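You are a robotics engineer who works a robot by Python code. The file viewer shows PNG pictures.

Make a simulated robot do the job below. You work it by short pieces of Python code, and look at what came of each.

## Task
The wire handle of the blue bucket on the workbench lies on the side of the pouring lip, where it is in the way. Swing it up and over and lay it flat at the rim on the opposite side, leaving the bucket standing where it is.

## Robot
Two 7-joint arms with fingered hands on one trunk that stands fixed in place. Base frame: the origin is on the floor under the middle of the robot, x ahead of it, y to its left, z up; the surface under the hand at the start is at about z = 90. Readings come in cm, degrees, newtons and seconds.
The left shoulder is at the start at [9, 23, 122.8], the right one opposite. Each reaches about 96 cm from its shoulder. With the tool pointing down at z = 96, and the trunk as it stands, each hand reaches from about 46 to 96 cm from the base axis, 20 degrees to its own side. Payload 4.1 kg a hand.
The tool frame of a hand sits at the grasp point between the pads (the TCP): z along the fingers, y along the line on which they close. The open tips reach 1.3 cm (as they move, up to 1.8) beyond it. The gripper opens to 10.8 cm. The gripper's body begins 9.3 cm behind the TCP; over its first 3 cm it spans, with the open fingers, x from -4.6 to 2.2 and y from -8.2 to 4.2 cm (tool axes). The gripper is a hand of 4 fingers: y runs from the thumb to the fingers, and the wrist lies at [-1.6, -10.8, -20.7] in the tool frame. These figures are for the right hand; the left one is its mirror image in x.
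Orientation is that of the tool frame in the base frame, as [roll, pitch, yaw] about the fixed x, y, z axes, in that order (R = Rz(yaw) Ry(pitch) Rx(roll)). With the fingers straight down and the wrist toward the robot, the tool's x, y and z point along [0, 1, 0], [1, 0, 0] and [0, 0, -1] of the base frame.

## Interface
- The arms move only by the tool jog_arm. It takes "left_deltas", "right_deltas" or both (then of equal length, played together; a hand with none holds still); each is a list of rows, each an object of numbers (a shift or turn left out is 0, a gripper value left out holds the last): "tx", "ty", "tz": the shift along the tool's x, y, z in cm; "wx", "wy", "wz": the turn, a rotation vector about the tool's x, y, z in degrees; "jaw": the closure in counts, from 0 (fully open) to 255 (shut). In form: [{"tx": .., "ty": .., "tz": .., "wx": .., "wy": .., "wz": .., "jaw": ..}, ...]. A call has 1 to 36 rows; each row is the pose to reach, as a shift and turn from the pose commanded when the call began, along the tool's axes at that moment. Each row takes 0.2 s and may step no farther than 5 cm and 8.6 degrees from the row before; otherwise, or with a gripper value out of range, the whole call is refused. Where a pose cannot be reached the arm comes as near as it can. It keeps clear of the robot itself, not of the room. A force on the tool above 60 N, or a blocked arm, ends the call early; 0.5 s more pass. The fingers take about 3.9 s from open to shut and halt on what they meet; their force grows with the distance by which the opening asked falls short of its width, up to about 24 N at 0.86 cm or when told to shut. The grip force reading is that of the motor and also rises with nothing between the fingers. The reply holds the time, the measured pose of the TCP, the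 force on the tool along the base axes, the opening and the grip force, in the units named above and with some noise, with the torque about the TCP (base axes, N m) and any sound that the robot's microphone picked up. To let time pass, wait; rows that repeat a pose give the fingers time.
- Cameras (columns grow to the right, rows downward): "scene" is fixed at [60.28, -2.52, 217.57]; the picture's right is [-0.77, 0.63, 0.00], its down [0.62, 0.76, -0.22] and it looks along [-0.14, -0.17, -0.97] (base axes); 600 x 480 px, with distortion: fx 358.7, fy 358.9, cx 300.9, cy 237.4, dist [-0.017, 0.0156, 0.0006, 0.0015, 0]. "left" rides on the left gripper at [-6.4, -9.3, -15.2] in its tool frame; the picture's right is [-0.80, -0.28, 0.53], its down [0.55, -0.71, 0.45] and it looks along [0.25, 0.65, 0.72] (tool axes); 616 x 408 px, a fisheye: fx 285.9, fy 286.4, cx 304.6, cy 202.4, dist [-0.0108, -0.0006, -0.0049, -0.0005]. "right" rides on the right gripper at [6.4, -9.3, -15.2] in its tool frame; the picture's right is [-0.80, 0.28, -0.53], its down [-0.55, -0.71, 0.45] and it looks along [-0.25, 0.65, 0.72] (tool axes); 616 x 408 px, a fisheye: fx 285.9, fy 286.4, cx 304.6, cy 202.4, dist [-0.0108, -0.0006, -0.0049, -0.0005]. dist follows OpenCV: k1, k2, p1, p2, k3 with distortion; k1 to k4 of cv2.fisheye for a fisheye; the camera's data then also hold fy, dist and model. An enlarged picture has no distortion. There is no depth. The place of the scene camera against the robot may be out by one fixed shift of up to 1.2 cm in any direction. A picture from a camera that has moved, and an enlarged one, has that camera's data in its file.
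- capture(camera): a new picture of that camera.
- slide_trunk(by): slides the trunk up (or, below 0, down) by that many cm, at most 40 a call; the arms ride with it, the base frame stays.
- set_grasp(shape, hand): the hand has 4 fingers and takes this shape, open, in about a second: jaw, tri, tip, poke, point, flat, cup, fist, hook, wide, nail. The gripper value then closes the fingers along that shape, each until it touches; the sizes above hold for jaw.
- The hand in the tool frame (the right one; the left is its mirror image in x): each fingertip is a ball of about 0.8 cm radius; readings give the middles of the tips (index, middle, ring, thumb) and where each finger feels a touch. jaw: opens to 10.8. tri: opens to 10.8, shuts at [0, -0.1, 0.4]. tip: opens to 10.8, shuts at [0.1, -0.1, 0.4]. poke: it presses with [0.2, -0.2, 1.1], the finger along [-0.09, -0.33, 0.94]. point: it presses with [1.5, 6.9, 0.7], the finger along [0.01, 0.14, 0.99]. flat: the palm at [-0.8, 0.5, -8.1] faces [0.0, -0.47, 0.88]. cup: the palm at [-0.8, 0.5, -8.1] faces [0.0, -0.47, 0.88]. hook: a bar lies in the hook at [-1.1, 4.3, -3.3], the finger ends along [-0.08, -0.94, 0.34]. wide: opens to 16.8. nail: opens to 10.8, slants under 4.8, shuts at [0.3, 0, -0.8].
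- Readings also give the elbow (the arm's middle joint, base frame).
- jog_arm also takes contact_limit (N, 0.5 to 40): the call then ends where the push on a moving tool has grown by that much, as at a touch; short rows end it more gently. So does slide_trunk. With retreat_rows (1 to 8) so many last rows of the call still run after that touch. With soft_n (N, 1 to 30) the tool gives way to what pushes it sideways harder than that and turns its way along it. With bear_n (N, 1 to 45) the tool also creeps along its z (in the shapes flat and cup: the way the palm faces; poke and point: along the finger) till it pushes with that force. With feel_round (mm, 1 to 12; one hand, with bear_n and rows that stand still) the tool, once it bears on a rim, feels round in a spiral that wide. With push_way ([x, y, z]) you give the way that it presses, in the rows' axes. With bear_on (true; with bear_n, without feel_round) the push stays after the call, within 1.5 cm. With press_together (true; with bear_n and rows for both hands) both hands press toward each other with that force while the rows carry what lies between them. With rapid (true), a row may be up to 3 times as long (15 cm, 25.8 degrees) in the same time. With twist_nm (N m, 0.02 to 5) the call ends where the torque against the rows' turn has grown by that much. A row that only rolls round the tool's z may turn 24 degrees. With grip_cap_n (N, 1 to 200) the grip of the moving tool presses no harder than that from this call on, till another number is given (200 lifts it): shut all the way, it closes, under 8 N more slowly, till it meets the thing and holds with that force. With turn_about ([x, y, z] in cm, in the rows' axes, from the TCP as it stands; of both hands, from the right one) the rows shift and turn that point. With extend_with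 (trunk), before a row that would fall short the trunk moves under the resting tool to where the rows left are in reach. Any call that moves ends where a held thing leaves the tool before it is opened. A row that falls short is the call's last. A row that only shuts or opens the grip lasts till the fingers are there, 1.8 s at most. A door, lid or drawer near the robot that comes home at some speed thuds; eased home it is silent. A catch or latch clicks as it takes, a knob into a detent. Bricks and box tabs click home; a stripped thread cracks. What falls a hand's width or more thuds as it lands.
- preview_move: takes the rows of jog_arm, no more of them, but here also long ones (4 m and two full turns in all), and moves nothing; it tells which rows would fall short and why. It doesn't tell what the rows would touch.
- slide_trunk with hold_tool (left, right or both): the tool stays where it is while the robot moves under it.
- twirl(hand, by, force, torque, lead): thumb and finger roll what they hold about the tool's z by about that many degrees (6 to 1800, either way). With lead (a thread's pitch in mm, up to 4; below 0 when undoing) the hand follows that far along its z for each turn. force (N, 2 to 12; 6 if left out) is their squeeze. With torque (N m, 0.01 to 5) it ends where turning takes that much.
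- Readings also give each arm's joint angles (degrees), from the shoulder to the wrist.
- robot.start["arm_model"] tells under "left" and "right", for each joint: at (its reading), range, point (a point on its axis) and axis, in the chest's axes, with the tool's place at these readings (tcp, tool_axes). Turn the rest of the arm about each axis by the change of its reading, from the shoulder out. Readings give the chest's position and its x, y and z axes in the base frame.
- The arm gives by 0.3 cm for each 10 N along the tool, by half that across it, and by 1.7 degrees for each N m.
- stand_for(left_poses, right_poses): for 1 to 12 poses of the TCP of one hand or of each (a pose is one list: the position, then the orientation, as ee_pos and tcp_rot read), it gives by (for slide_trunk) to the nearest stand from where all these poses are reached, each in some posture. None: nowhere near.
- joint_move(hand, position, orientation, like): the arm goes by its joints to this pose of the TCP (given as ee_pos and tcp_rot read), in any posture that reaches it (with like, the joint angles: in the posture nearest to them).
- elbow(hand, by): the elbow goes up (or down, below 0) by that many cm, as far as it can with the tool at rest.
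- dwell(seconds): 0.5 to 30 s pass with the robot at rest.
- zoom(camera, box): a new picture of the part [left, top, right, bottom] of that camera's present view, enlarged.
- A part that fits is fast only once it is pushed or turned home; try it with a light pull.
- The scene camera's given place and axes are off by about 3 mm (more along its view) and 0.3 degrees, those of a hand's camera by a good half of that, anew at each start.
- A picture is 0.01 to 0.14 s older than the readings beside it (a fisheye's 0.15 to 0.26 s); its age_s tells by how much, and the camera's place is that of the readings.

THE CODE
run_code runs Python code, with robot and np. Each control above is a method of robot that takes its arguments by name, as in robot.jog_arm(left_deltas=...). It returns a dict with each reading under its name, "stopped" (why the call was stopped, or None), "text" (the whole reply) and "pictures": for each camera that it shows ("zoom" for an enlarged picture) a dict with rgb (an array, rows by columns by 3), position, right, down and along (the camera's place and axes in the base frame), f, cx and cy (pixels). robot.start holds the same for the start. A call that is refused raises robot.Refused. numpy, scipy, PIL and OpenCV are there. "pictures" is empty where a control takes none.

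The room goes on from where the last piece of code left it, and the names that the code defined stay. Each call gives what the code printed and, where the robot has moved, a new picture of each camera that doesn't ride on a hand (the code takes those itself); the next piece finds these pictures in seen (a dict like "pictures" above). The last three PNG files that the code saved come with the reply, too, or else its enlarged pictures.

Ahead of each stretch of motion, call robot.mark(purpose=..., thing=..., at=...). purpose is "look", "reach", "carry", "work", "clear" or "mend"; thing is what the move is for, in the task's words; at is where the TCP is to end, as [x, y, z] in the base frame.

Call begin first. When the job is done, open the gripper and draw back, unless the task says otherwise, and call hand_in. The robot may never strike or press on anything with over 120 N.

Request:
begin()

```text
The code runs in /workdir/runs/start0.
t: 0.0
left_ee_pos: [65.7, 15.51, 148.27]
left_tcp_rot: [-180.0, 0.0, 90.1]
left_wrist_force: [-0.5, 0.8, 0.2]
left_torque: [0.02, 0.03, 0.03]
left_gripper_width: 10.76
left_finger_force: 0.0
left_shape: jaw
left_fingertips: [[-0.95, 6.02, 0.4], [0.99, 6.05, 0.33], [2.76, 6.24, 0.02], [0.73, -6.14, 0.25]]
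left_joint angles: [115.1, 47.4, -48.2, 74.3, 79.0, -111.1, 49.4]
left_elbow: [39.1, 34.58, 143.77]
right_ee_pos: [52.11, -42.87, 144.21]
right_tcp_rot: [-179.9, 0.0, 90.0]
right_wrist_force: [0.6, -0.3, 0.5]
right_torque: [-0.01, 0.0, -0.03]
right_gripper_width: 10.8
right_finger_force: 0.1
right_shape: jaw
right_fingertips: [[0.87, 6.13, 0.38], [-0.95, 6.21, 0.39], [-2.86, 6.25, -0.04], [-0.73, -6.17, 0.19]]
right_joint angles: [93.8, 83.2, -27.6, 97.1, 92.8, -115.4, 37.8]
right_elbow: [25.88, -55.08, 135.79]
trunk travel left (down, up): [-70.5, 23.5]
chest position: [0.36, -0.1, 119.79]
chest axes: [[1.0, 0.0, -0.0039], [0.0, 1.0, 0.0012], [0.0039, -0.0012, 1.0]]
at 0 s; pictures: scene
```

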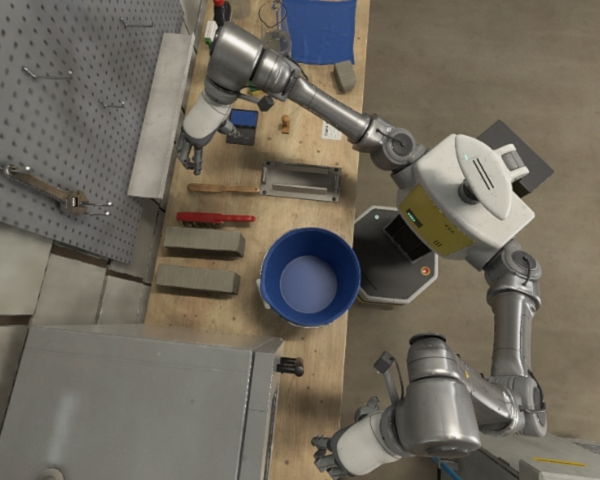

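```python
from PIL import Image
print(robot.start.keys())
print(robot.start['arm_model'])
z=robot.zoom(camera='scene',box=[240,210,380,340])
print(z['text'])
Image.fromarray(z['pictures']['zoom']['rgb']).save('z.png')
for c in ['left','right']:
    r=robot.capture(camera=c)
    p=r['pictures'][c]
    print({k:v for k,v in p.items() if k!='rgb'})
    Image.fromarray(p['rgb']).save(c+'.png')
print({k:v for k,v in robot.start['pictures']['scene'].items() if k!='rgb'})
print({k:v for k,v in z['pictures']['zoom'].items() if k!='rgb'})
```

```text
dict_keys(['stopped', 'text', 't', 'left_ee_pos', 'left_tcp_rot', 'left_wrist_force', 'left_torque', 'left_gripper_width', 'left_finger_force', 'left_shape', 'left_fingertips', 'left_joint angles', 'left_elbow', 'right_ee_pos', 'right_tcp_rot', 'right_wrist_force', 'right_torque', 'right_gripper_width', 'right_finger_force', 'right_shape', 'right_fingertips', 'right_joint angles', 'right_elbow', 'trunk travel left (down, up)', 'chest position', 'chest axes', 'pictures', 'arm_model'])
{'left': {'at': [115.13, 47.41, -48.23, 74.25, 78.96, -111.06, 49.45], 'range': [[-66.0, 170.0], [-23.0, 147.0], [-147.0, 147.0], [2.0, 144.0], [-164.0, 164.0], [-115.0, 115.0], [-172.0, 172.0]], 'point': [[6.53, 16.7, 0.04], [8.49, 23.15, 3.0], [17.45, 27.44, 8.76], [38.54, 34.78, 23.92], [43.65, 29.16, 31.9], [53.53, 17.53, 49.61], [56.87, 17.52, 45.24]], 'axis': [[0.0012, -0.9557, -0.2944], [-0.428, -0.2666, 0.8636], [-0.7803, -0.3731, -0.5019], [0.623, -0.3933, -0.6762], [-0.2646, 0.7075, -0.6553], [-0.6033, -0.6516, -0.4599], [-0.607, 0.0011, 0.7947]], 'slides': [False, False, False, False, False, False, False], 'tcp': [64.49, 15.87, 28.98], 'tool_axes': [[-0.0008, 1.0, -0.002], [1.0, 0.0008, 0.0065], [0.0065, -0.002, -1.0]]}, 'right': {'at': [93.81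, 83.16, -27.65, 97.14, 92.8, -115.35, 37.77], 'range': [[-66.0, 170.0], [-23.0, 147.0], [-147.0, 147.0], [2.0, 144.0], [-164.0, 164.0], [-115.0, 115.0], [-172.0, 172.0]], 'point': [[6.53, -16.43, 0.08], [8.69, -23.1, 2.31], [13.34, -33.02, 5.73], [25.34, -54.76, 16.31], [30.0, -51.43, 25.72], [40.08, -44.12, 45.51], [43.42, -44.12, 41.13]], 'axis': [[-0.0012, -0.955, 0.2966], [0.0702, -0.296, -0.9526], [0.4052, -0.8642, 0.2984], [-0.84, -0.2231, 0.4945], [0.3076, 0.5549, 0.7729], [0.4874, -0.7896, 0.3729], [0.6067, -0.0009, -0.7949]], 'slides': [False, False, False, False, False, False, False], 'tcp': [51.03, -42.52, 24.87], 'tool_axes': [[-0.0006, 1.0, -0.0016], [1.0, 0.0007, 0.0062], [0.0062, -0.0016, -1.0]]}}
3.68 times; it has an f, cx and cy of its own
{'position': array([ 56.29,   9.1 , 163.49]), 'right': array([-0.2842, -0.7979, -0.5316]), 'down': array([-0.7069,  0.549 , -0.446 ]), 'along': array([ 0.6477,  0.249 , -0.72  ]), 'f': 285.9, 'cx': 304.6, 'cy': 202.4, 'fy': 286.4, 'dist': array([-0.0108, -0.0006, -0.0049, -0.0005]), 'model': 'fisheye', 'age_s': 0.246}
{'position': array([ 42.94, -36.51, 159.48]), 'right': array([ 0.2852, -0.7981,  0.5308]), 'down': array([-0.7065, -0.5493, -0.4463]), 'along': array([ 0.6478, -0.2477, -0.7204]), 'f': 285.9, 'cx': 304.6, 'cy': 202.4, 'fy': 286.4, 'dist': array([-0.0108, -0.0006, -0.0049, -0.0005]), 'model': 'fisheye', 'age_s': 0.184}
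{'position': array([ 60.28,  -2.52, 217.57]), 'right': array([-0.7747,  0.6323,  0.    ]), 'down': array([ 0.6162,  0.755 , -0.2244]), 'along': array([-0.1419, -0.1738, -0.9745]), 'f': 358.7, 'cx': 300.9, 'cy': 237.4, 'fy': 358.9, 'dist': array([-0.017 ,  0.0156,  0.0006,  0.0015,  0.    ]), 'model': 'radial', 'age_s': 0.046}
{'position': array([ 60.28,  -2.52, 217.57]), 'right': array([-0.7747,  0.6323,  0.    ]), 'down': array([ 0.6162,  0.755 , -0.2244]), 'along': array([-0.1419, -0.1738, -0.9745]), 'f': 1319.8, 'cx': 266.8, 'cy': 100.7, 'age_s': 0.046}
at 0 s; pictures: z.png, left.png, right.png
```

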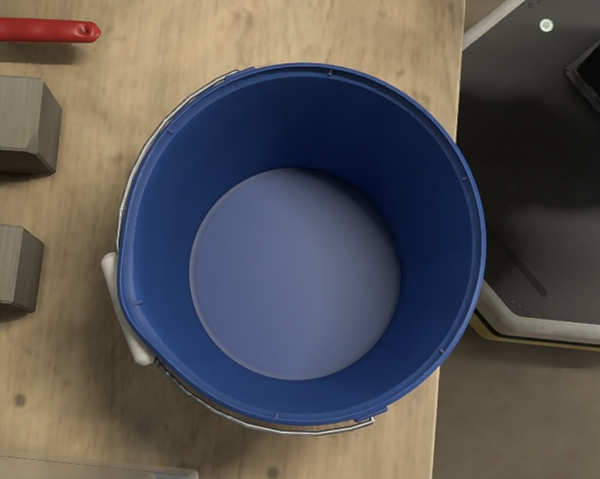

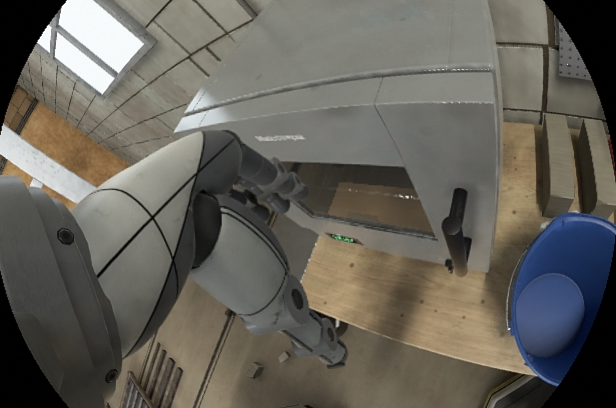

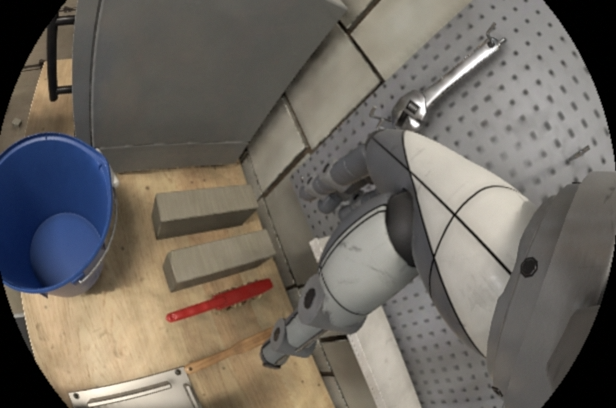

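```python
Z={}
for name,c,box in [('s','scene',[245,220,370,332]),('l','left',[480,195,616,400]),('r','right',[0,115,160,315])]:
    z=robot.zoom(camera=c,box=box)
    p=z['pictures']['zoom'];Z[name]=p
    print(z['text'],p['rgb'].shape,{k:v for k,v in p.items() if k!='rgb'})
    im=Image.fromarray(p['rgb']); im=im.resize((im.width*2,im.height*2),Image.LANCZOS); im.save(name+'.png')
```

```text
4.27 times; it has an f, cx and cy of its own (479, 600, 3) {'position': array([ 60.28,  -2.52, 217.57]), 'right': array([-0.7747,  0.6323,  0.    ]), 'down': array([ 0.6162,  0.755 , -0.2244]), 'along': array([-0.1419, -0.1738, -0.9745]), 'f': 1531.9, 'cx': 271.9, 'cy': 74.4, 'age_s': 0.046}
0.98 times; it has an f, cx and cy of its own (616, 616, 3) {'position': array([ 56.29,   9.1 , 163.49]), 'right': array([-0.2842, -0.7979, -0.5316]), 'down': array([-0.7069,  0.549 , -0.446 ]), 'along': array([ 0.6477,  0.249 , -0.72  ]), 'f': 280.9, 'cx': 13.4, 'cy': 13.4, 'age_s': 0.246}
0.50 times; it has an f, cx and cy of its own (616, 616, 3) {'position': array([ 42.94, -36.51, 159.48]), 'right': array([ 0.2852, -0.7981,  0.5308]), 'down': array([-0.7065, -0.5493, -0.4463]), 'along': array([ 0.6478, -0.2477, -0.7204]), 'f': 143.6, 'cx': 307.8, 'cy': 307.8, 'age_s': 0.184}
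at 0 s; pictures: s.png, l.png, r.png
```

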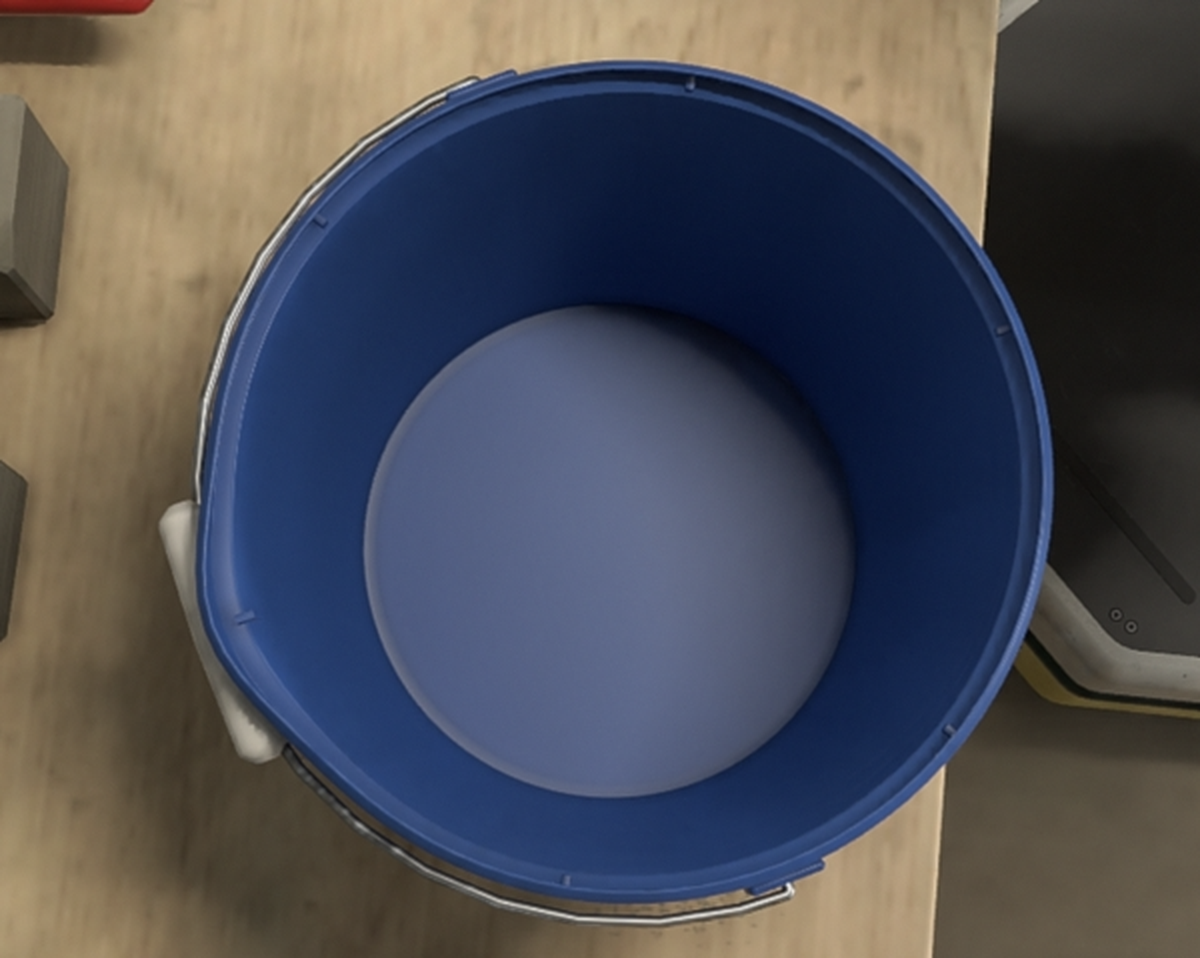

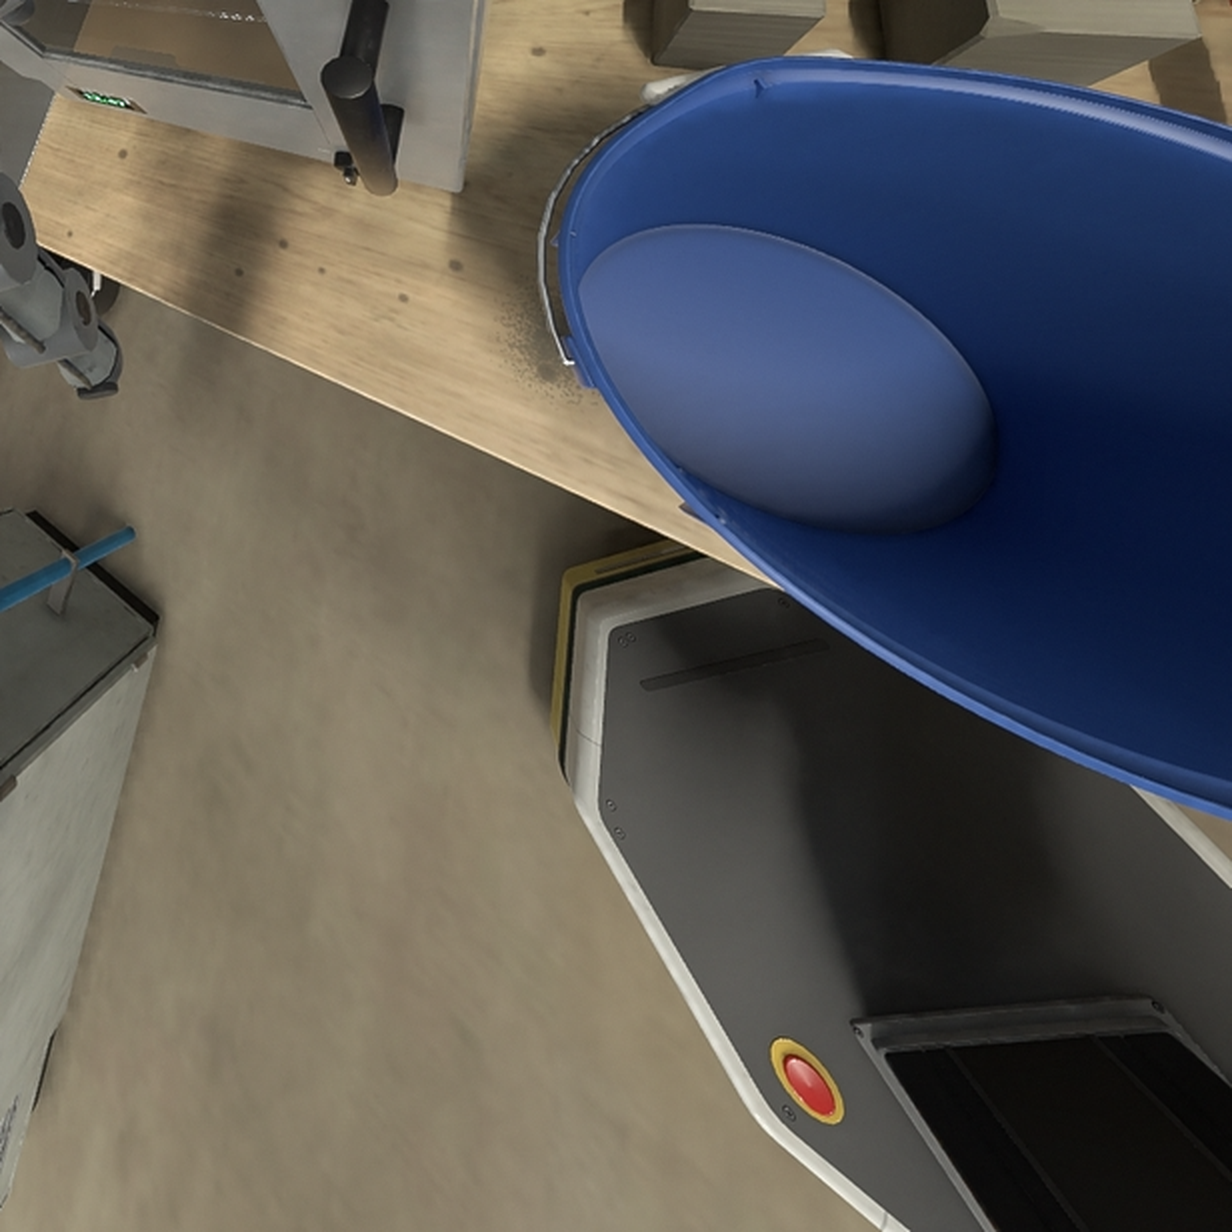

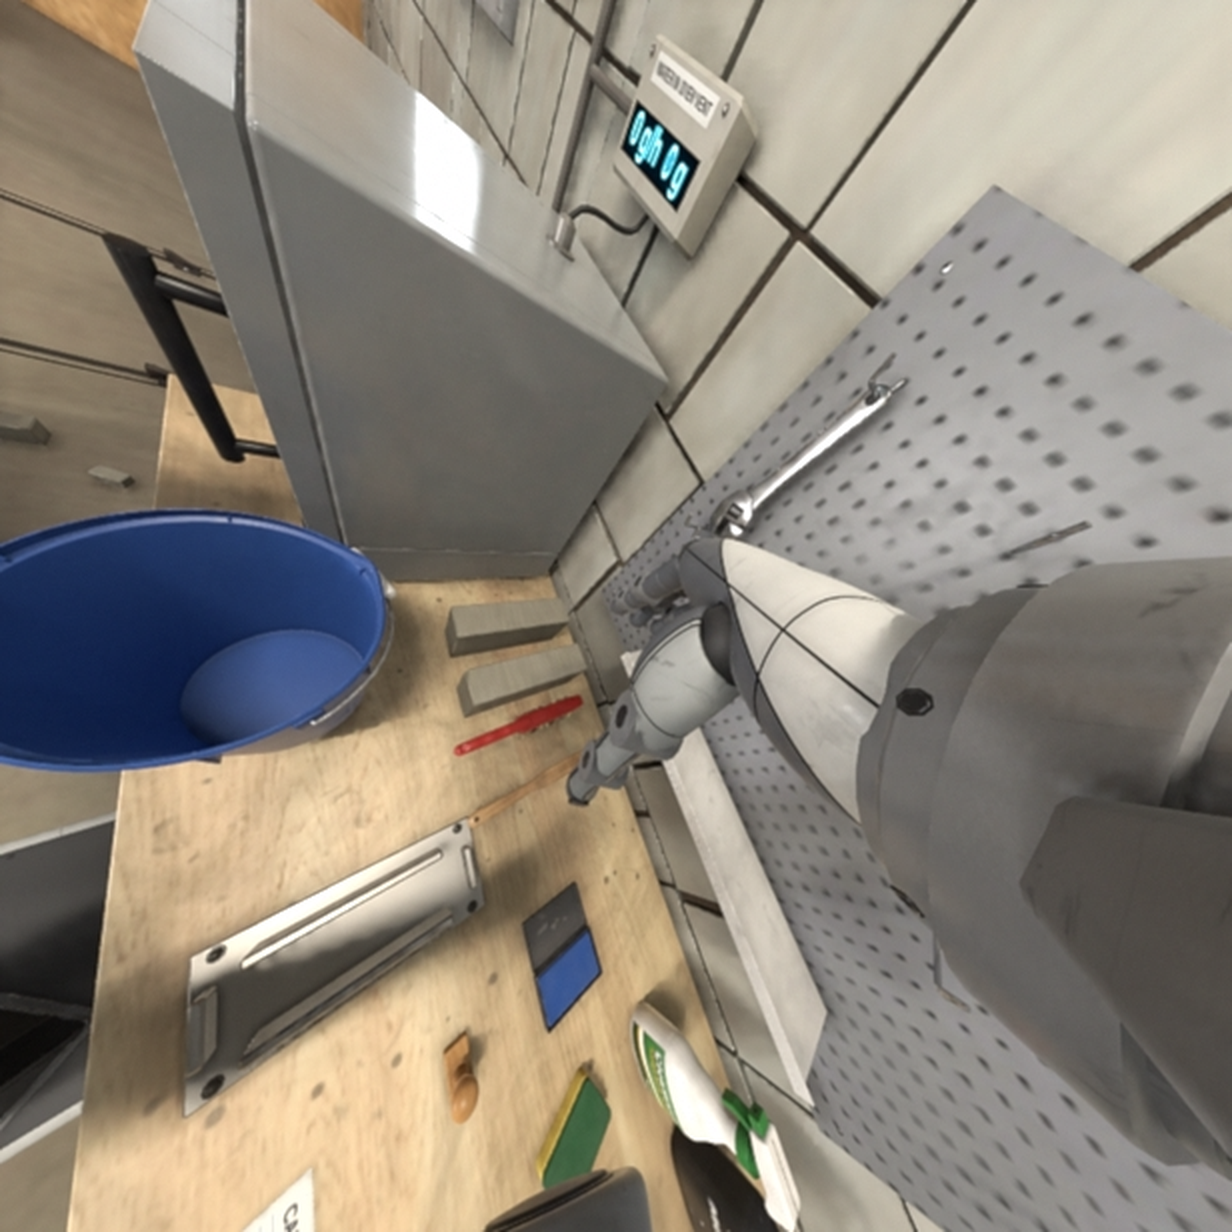

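```python
for name,c,box in [('r2','right',[60,135,150,225]),('r3','right',[45,215,135,305]),('l2','left',[495,205,595,345])]:
    z=robot.zoom(camera=c,box=box)
    p=z['pictures']['zoom'];Z[name]=p
    print(z['text'],p['rgb'].shape,{k:v for k,v in p.items() if k!='rgb'})
    im=Image.fromarray(p['rgb']); im=im.resize((im.width*2,im.height*2),Image.LANCZOS); im.save(name+'.png')
```

```text
3.56 times; it has an f, cx and cy of its own (616, 616, 3) {'position': array([ 42.94, -36.51, 159.48]), 'right': array([ 0.2852, -0.7981,  0.5308]), 'down': array([-0.7065, -0.5493, -0.4463]), 'along': array([ 0.6478, -0.2477, -0.7204]), 'f': 1017.2, 'cx': 1230.4, 'cy': 421.9, 'age_s': 0.184}
2.89 times; it has an f, cx and cy of its own (616, 616, 3) {'position': array([ 42.94, -36.51, 159.48]), 'right': array([ 0.2852, -0.7981,  0.5308]), 'down': array([-0.7065, -0.5493, -0.4463]), 'along': array([ 0.6478, -0.2477, -0.7204]), 'f': 825.3, 'cx': 1175.7, 'cy': 55.1, 'age_s': 0.184}
1.01 times; it has an f, cx and cy of its own (616, 616, 3) {'position': array([ 56.29,   9.1 , 163.49]), 'right': array([-0.2842, -0.7979, -0.5316]), 'down': array([-0.7069,  0.549 , -0.446 ]), 'along': array([ 0.6477,  0.249 , -0.72  ]), 'f': 288.7, 'cx': -3.2, 'cy': -3.2, 'age_s': 0.246}
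at 0 s; pictures: r2.png, r3.png, l2.png
```

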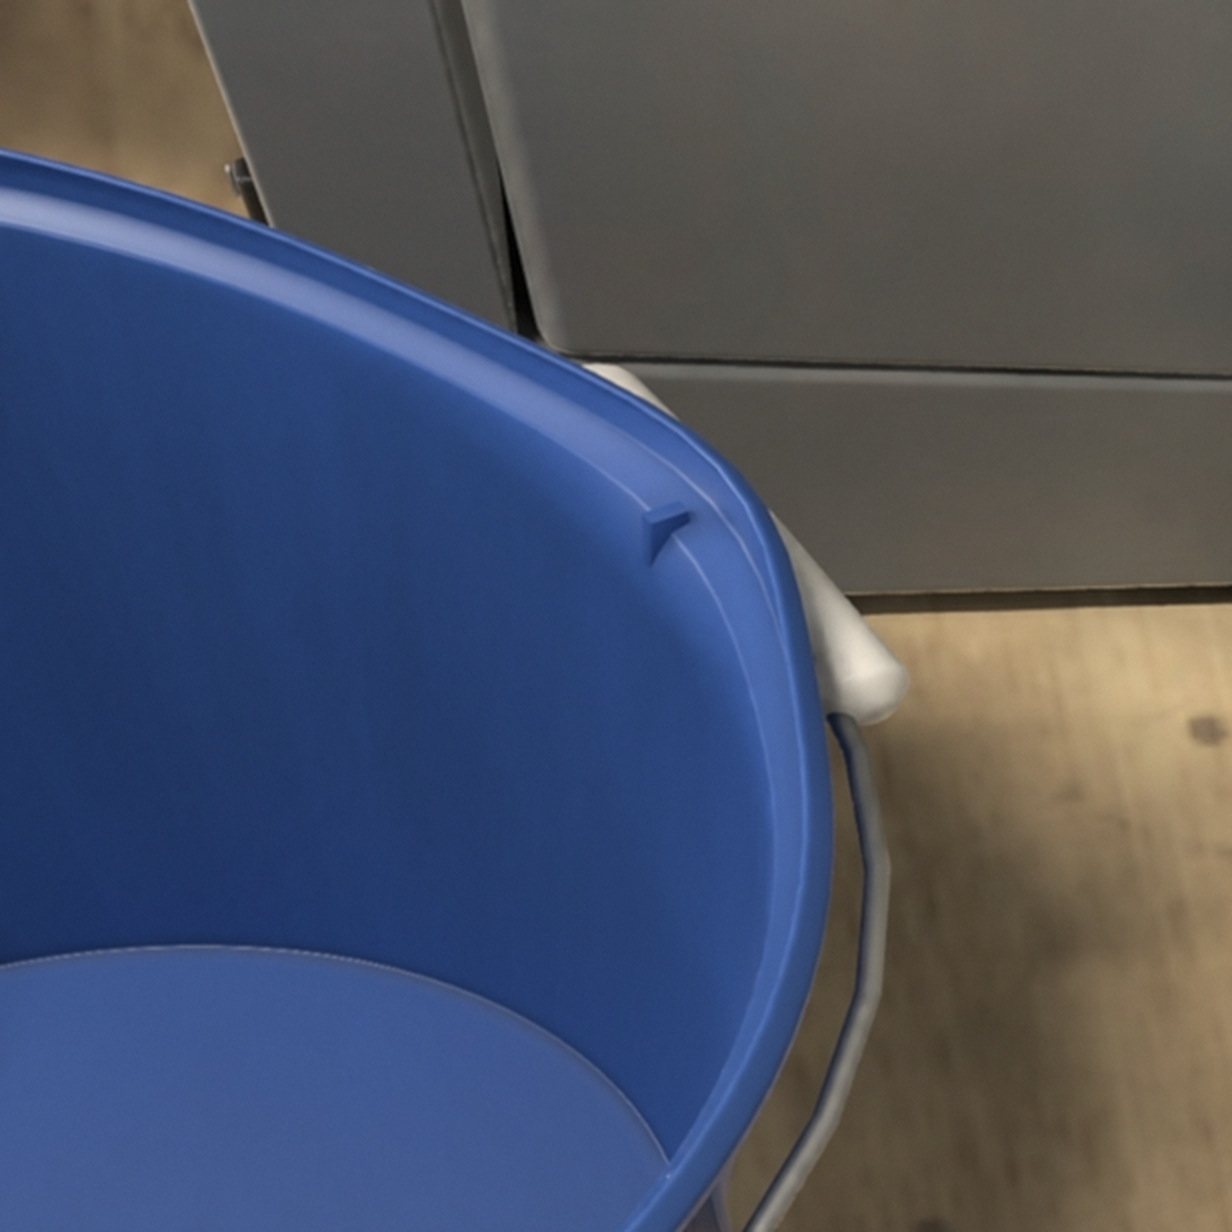

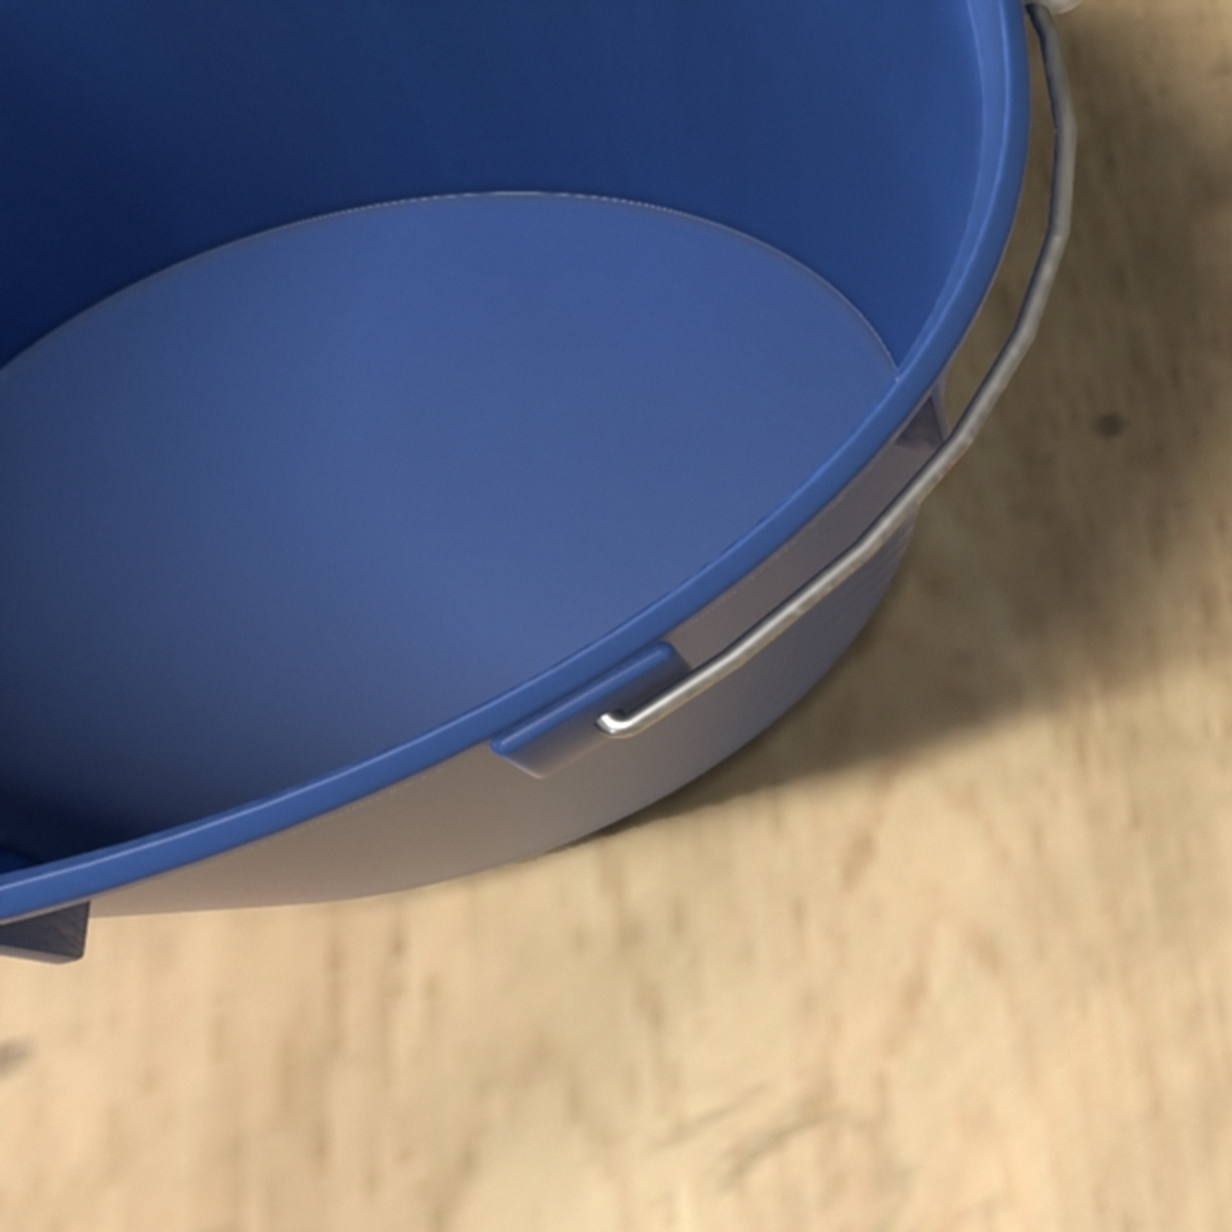

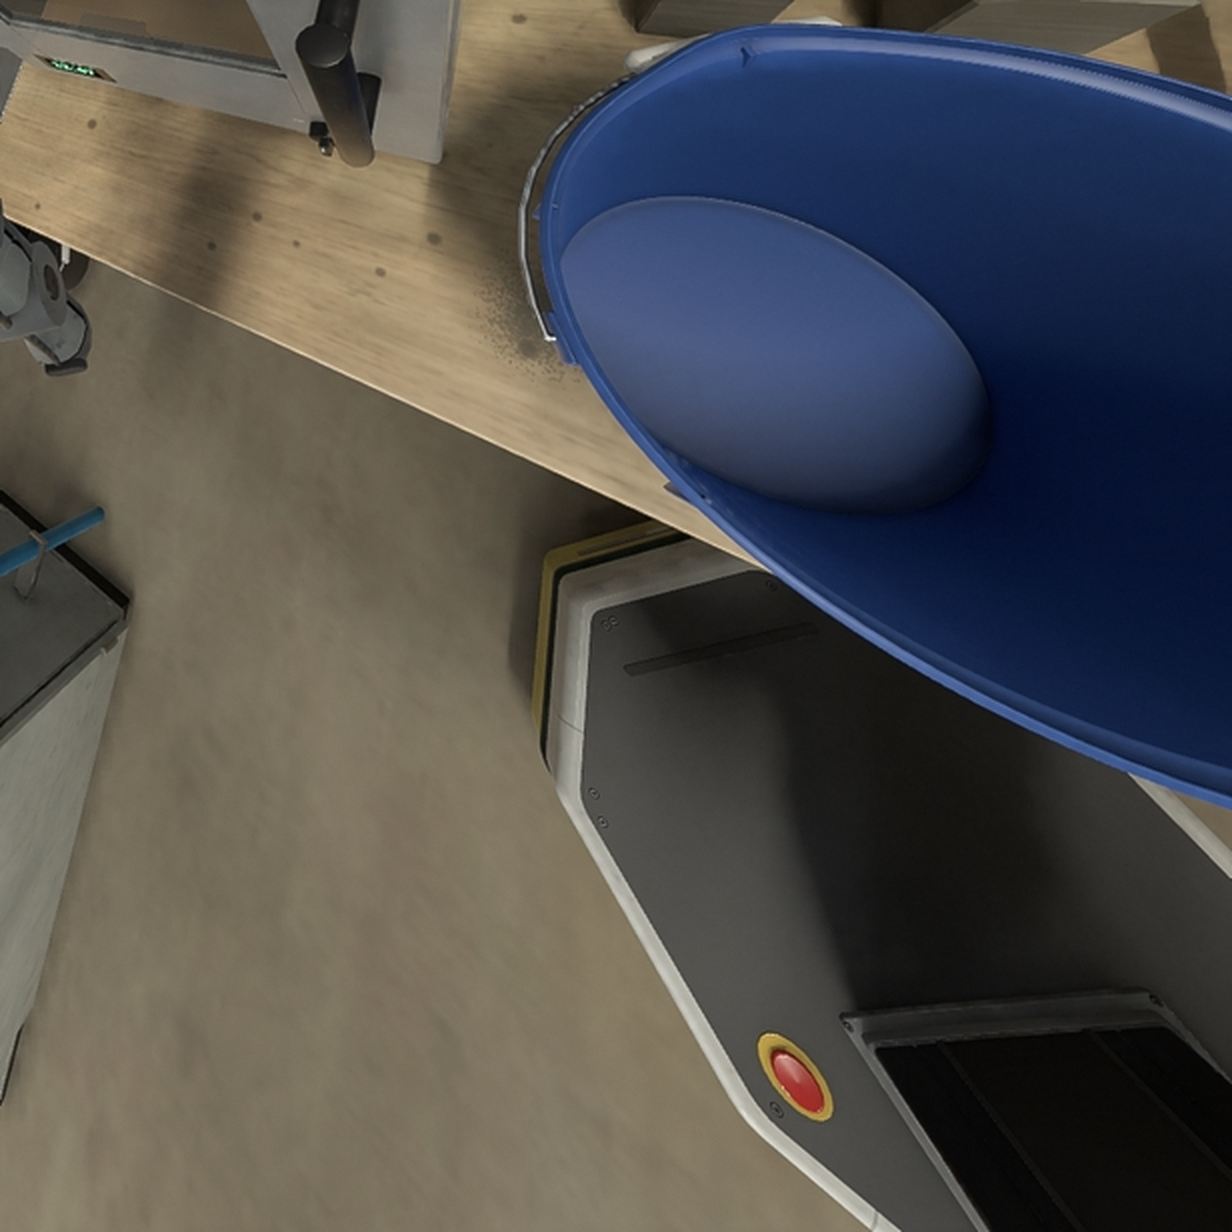

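```python
import cv2
def ray(p,u,v):
    if 'dist' in p and p.get('model')=='fisheye':
        K=np.array([[p['f'],0,p['cx']],[0,p['fy'],p['cy']],[0,0,1]])
        x,y=cv2.fisheye.undistortPoints(np.array([[[u,v]]],float),K,np.array(p['dist']))[0,0]
    elif 'dist' in p:
        K=np.array([[p['f'],0,p['cx']],[0,p['fy'],p['cy']],[0,0,1]])
        x,y=cv2.undistortPoints(np.array([[[u,v]]],float),K,np.array(p['dist']))[0,0]
    else:
        x,y=(u-p['cx'])/p['f'],(v-p['cy'])/p['f']
    d=p['along']+x*p['right']+y*p['down']
    return np.array(p['position'],float),d/np.linalg.norm(d)
def r2x(n,u,v): return ray(Z[n],(u-0.5)/2,(v-0.5)/2)
def tri(*rs):
    A=np.zeros((3,3));b=np.zeros(3)
    for o,d in rs:
        M=np.eye(3)-np.outer(d,d);A+=M;b+=M@o
    x=np.linalg.solve(A,b)
    return x.round(2),[round(float(np.linalg.norm(np.cross(x-o,d))),2) for o,d in rs]
def atz(r,z):
    o,d=r;return (o+d*(z-o[2])/d[2]).round(2)
def proj(p,X):
    X=np.atleast_2d(X)-p['position'];x=X@p['right'];y=X@p['down'];z=X@p['along']
    if p.get('model')=='fisheye':
        r=np.hypot(x,y);th=np.arctan2(r,z);k=p['dist'];td=th*(1+k[0]*th**2+k[1]*th**4+k[2]*th**6+k[3]*th**8)
        return np.c_[p['cx']+p['f']*td*x/r,p['cy']+p['fy']*td*y/r]
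    return np.c_[p['cx']+p['f']*x/z,p['cy']+p['f']*y/z]
print('A',tri(r2x('s',476,79),r2x('r3',619,726)))
print('B',tri(r2x('s',790,893),r2x('l',568,362)))
print('rib',tri(r2x('s',252,617),r2x('r2',648,518),r2x('l',760,84)))
print('rib sr',tri(r2x('s',252,617),r2x('r2',648,518)))
print('gripA',tri(r2x('s',187,508),r2x('r2',865,690)))
print('gripB',tri(r2x('s',268,750),r2x('l',655,98)))
for name,c,box in [('s2','scene',[250,262,298,318]),('l3','left',[505,225,555,275]),('l4','left',[495,285,540,345])]:
    z=robot.zoom(camera=c,box=box)
    p=z['pictures']['zoom'];Z[name]=p
    print(z['text'],p['rgb'].shape)
    im=Image.fromarray(p['rgb']); im=im.resize((im.width*2,im.height*2),Image.LANCZOS); im.save(name+'.png')
```

```text
A (array([ 45.55, -24.42, 114.26]), [0.06, 0.06])
B (array([ 54.94,   3.29, 118.08]), [0.08, 0.08])
rib (array([ 62.92, -14.81, 115.6 ]), [0.28, 0.16, 0.26])
rib sr (array([ 62.97, -14.63, 115.05]), [0.05, 0.05])
gripA (array([ 62.53, -19.09, 113.96]), [0.15, 0.15])
gripB (array([ 64.95, -10.9 , 115.52]), [0.23, 0.23])
8.55 times; it has an f, cx and cy of its own (479, 600, 3)
5.16 times; it has an f, cx and cy of its own (616, 616, 3)
4.83 times; it has an f, cx and cy of its own (616, 616, 3)
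at 0 s; pictures: s2.png, l3.png, l4.png
```

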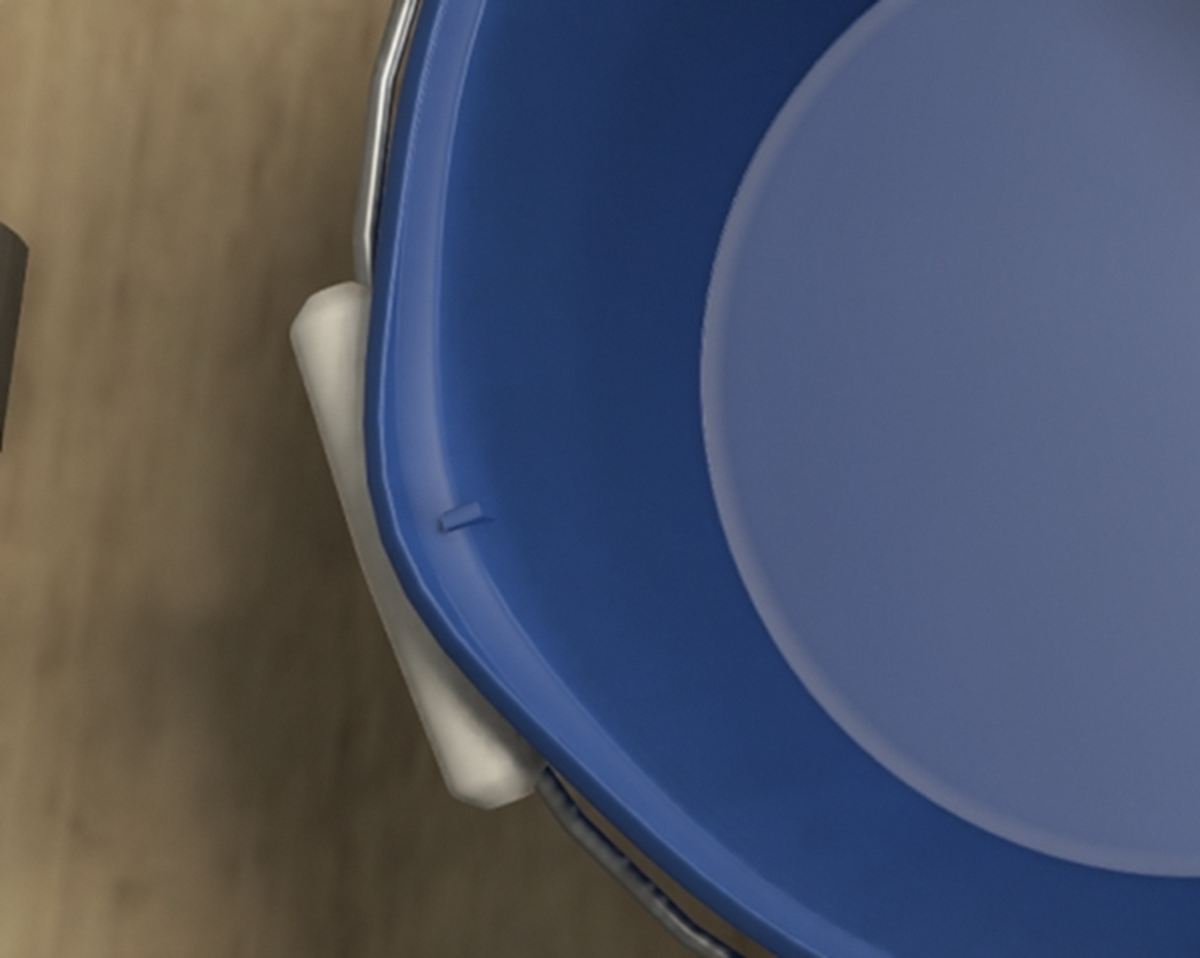

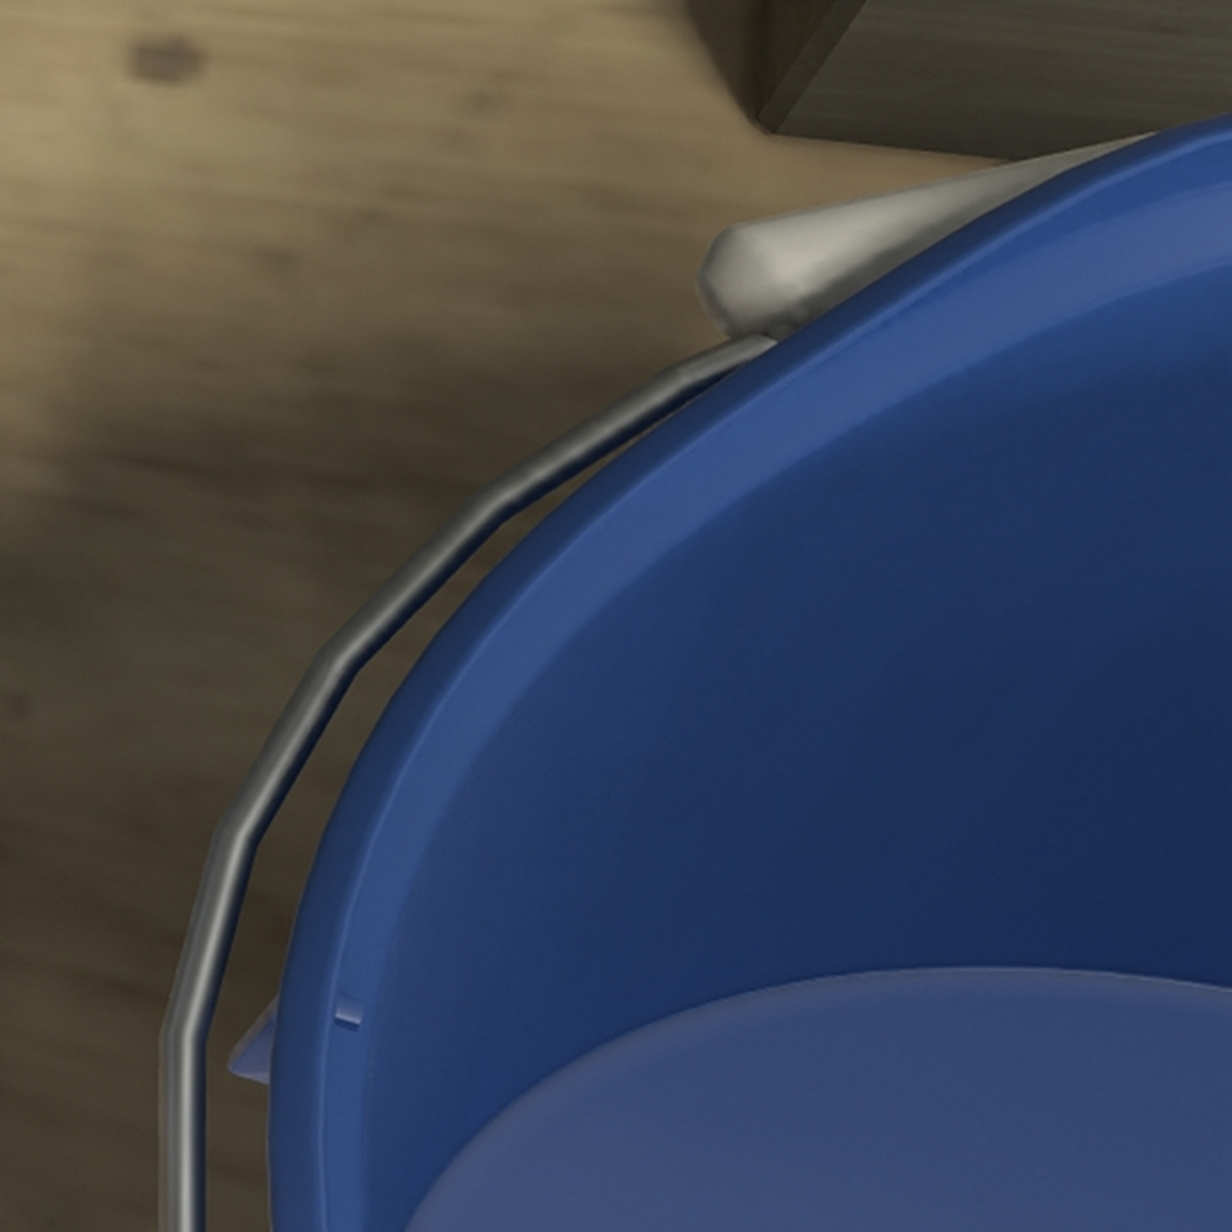

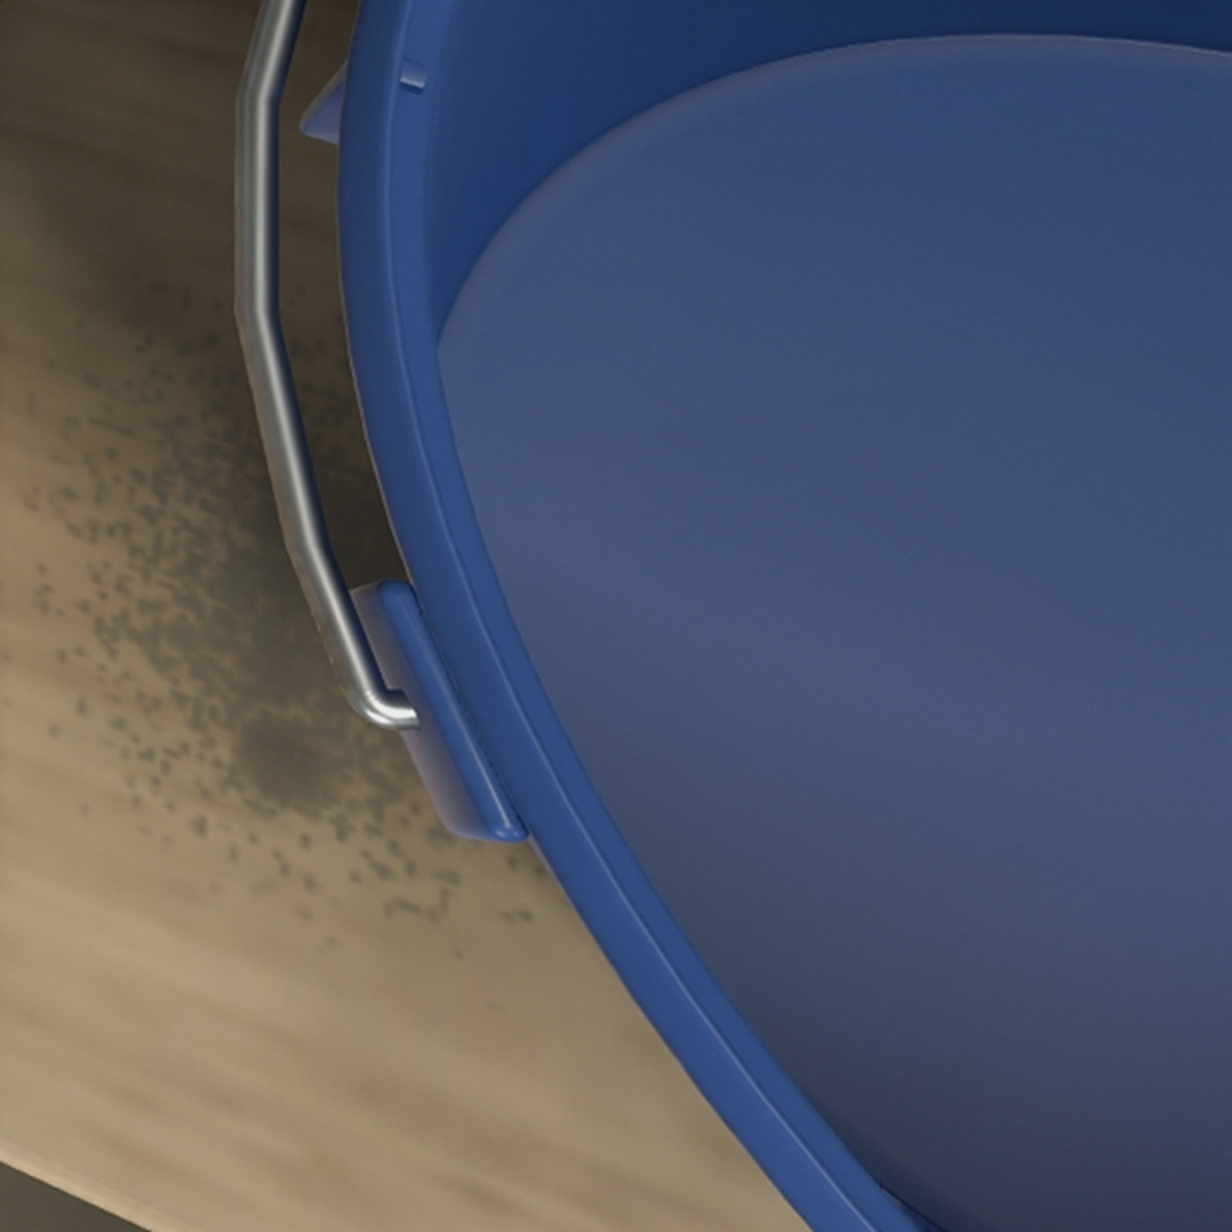

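```python
def zz(name,c,box,save=True):
    z=robot.zoom(camera=c,box=box)
    p=z['pictures']['zoom'];Z[name]=p
    im=Image.fromarray(p['rgb']); im=im.resize((im.width*2,im.height*2),Image.LANCZOS)
    if save: im.save(name+'.png')
    return z['text']
print(zz('l5','left',[535,195,590,250]))
print(zz('r4','right',[20,110,90,170]))
print(zz('s3','scene',[130,200,380,400]))
```

```text
3.65 times; it has an f, cx and cy of its own
2.74 times; it has an f, cx and cy of its own
2.38 times; it has an f, cx and cy of its own
at 0 s; pictures: l5.png, r4.png, s3.png
```

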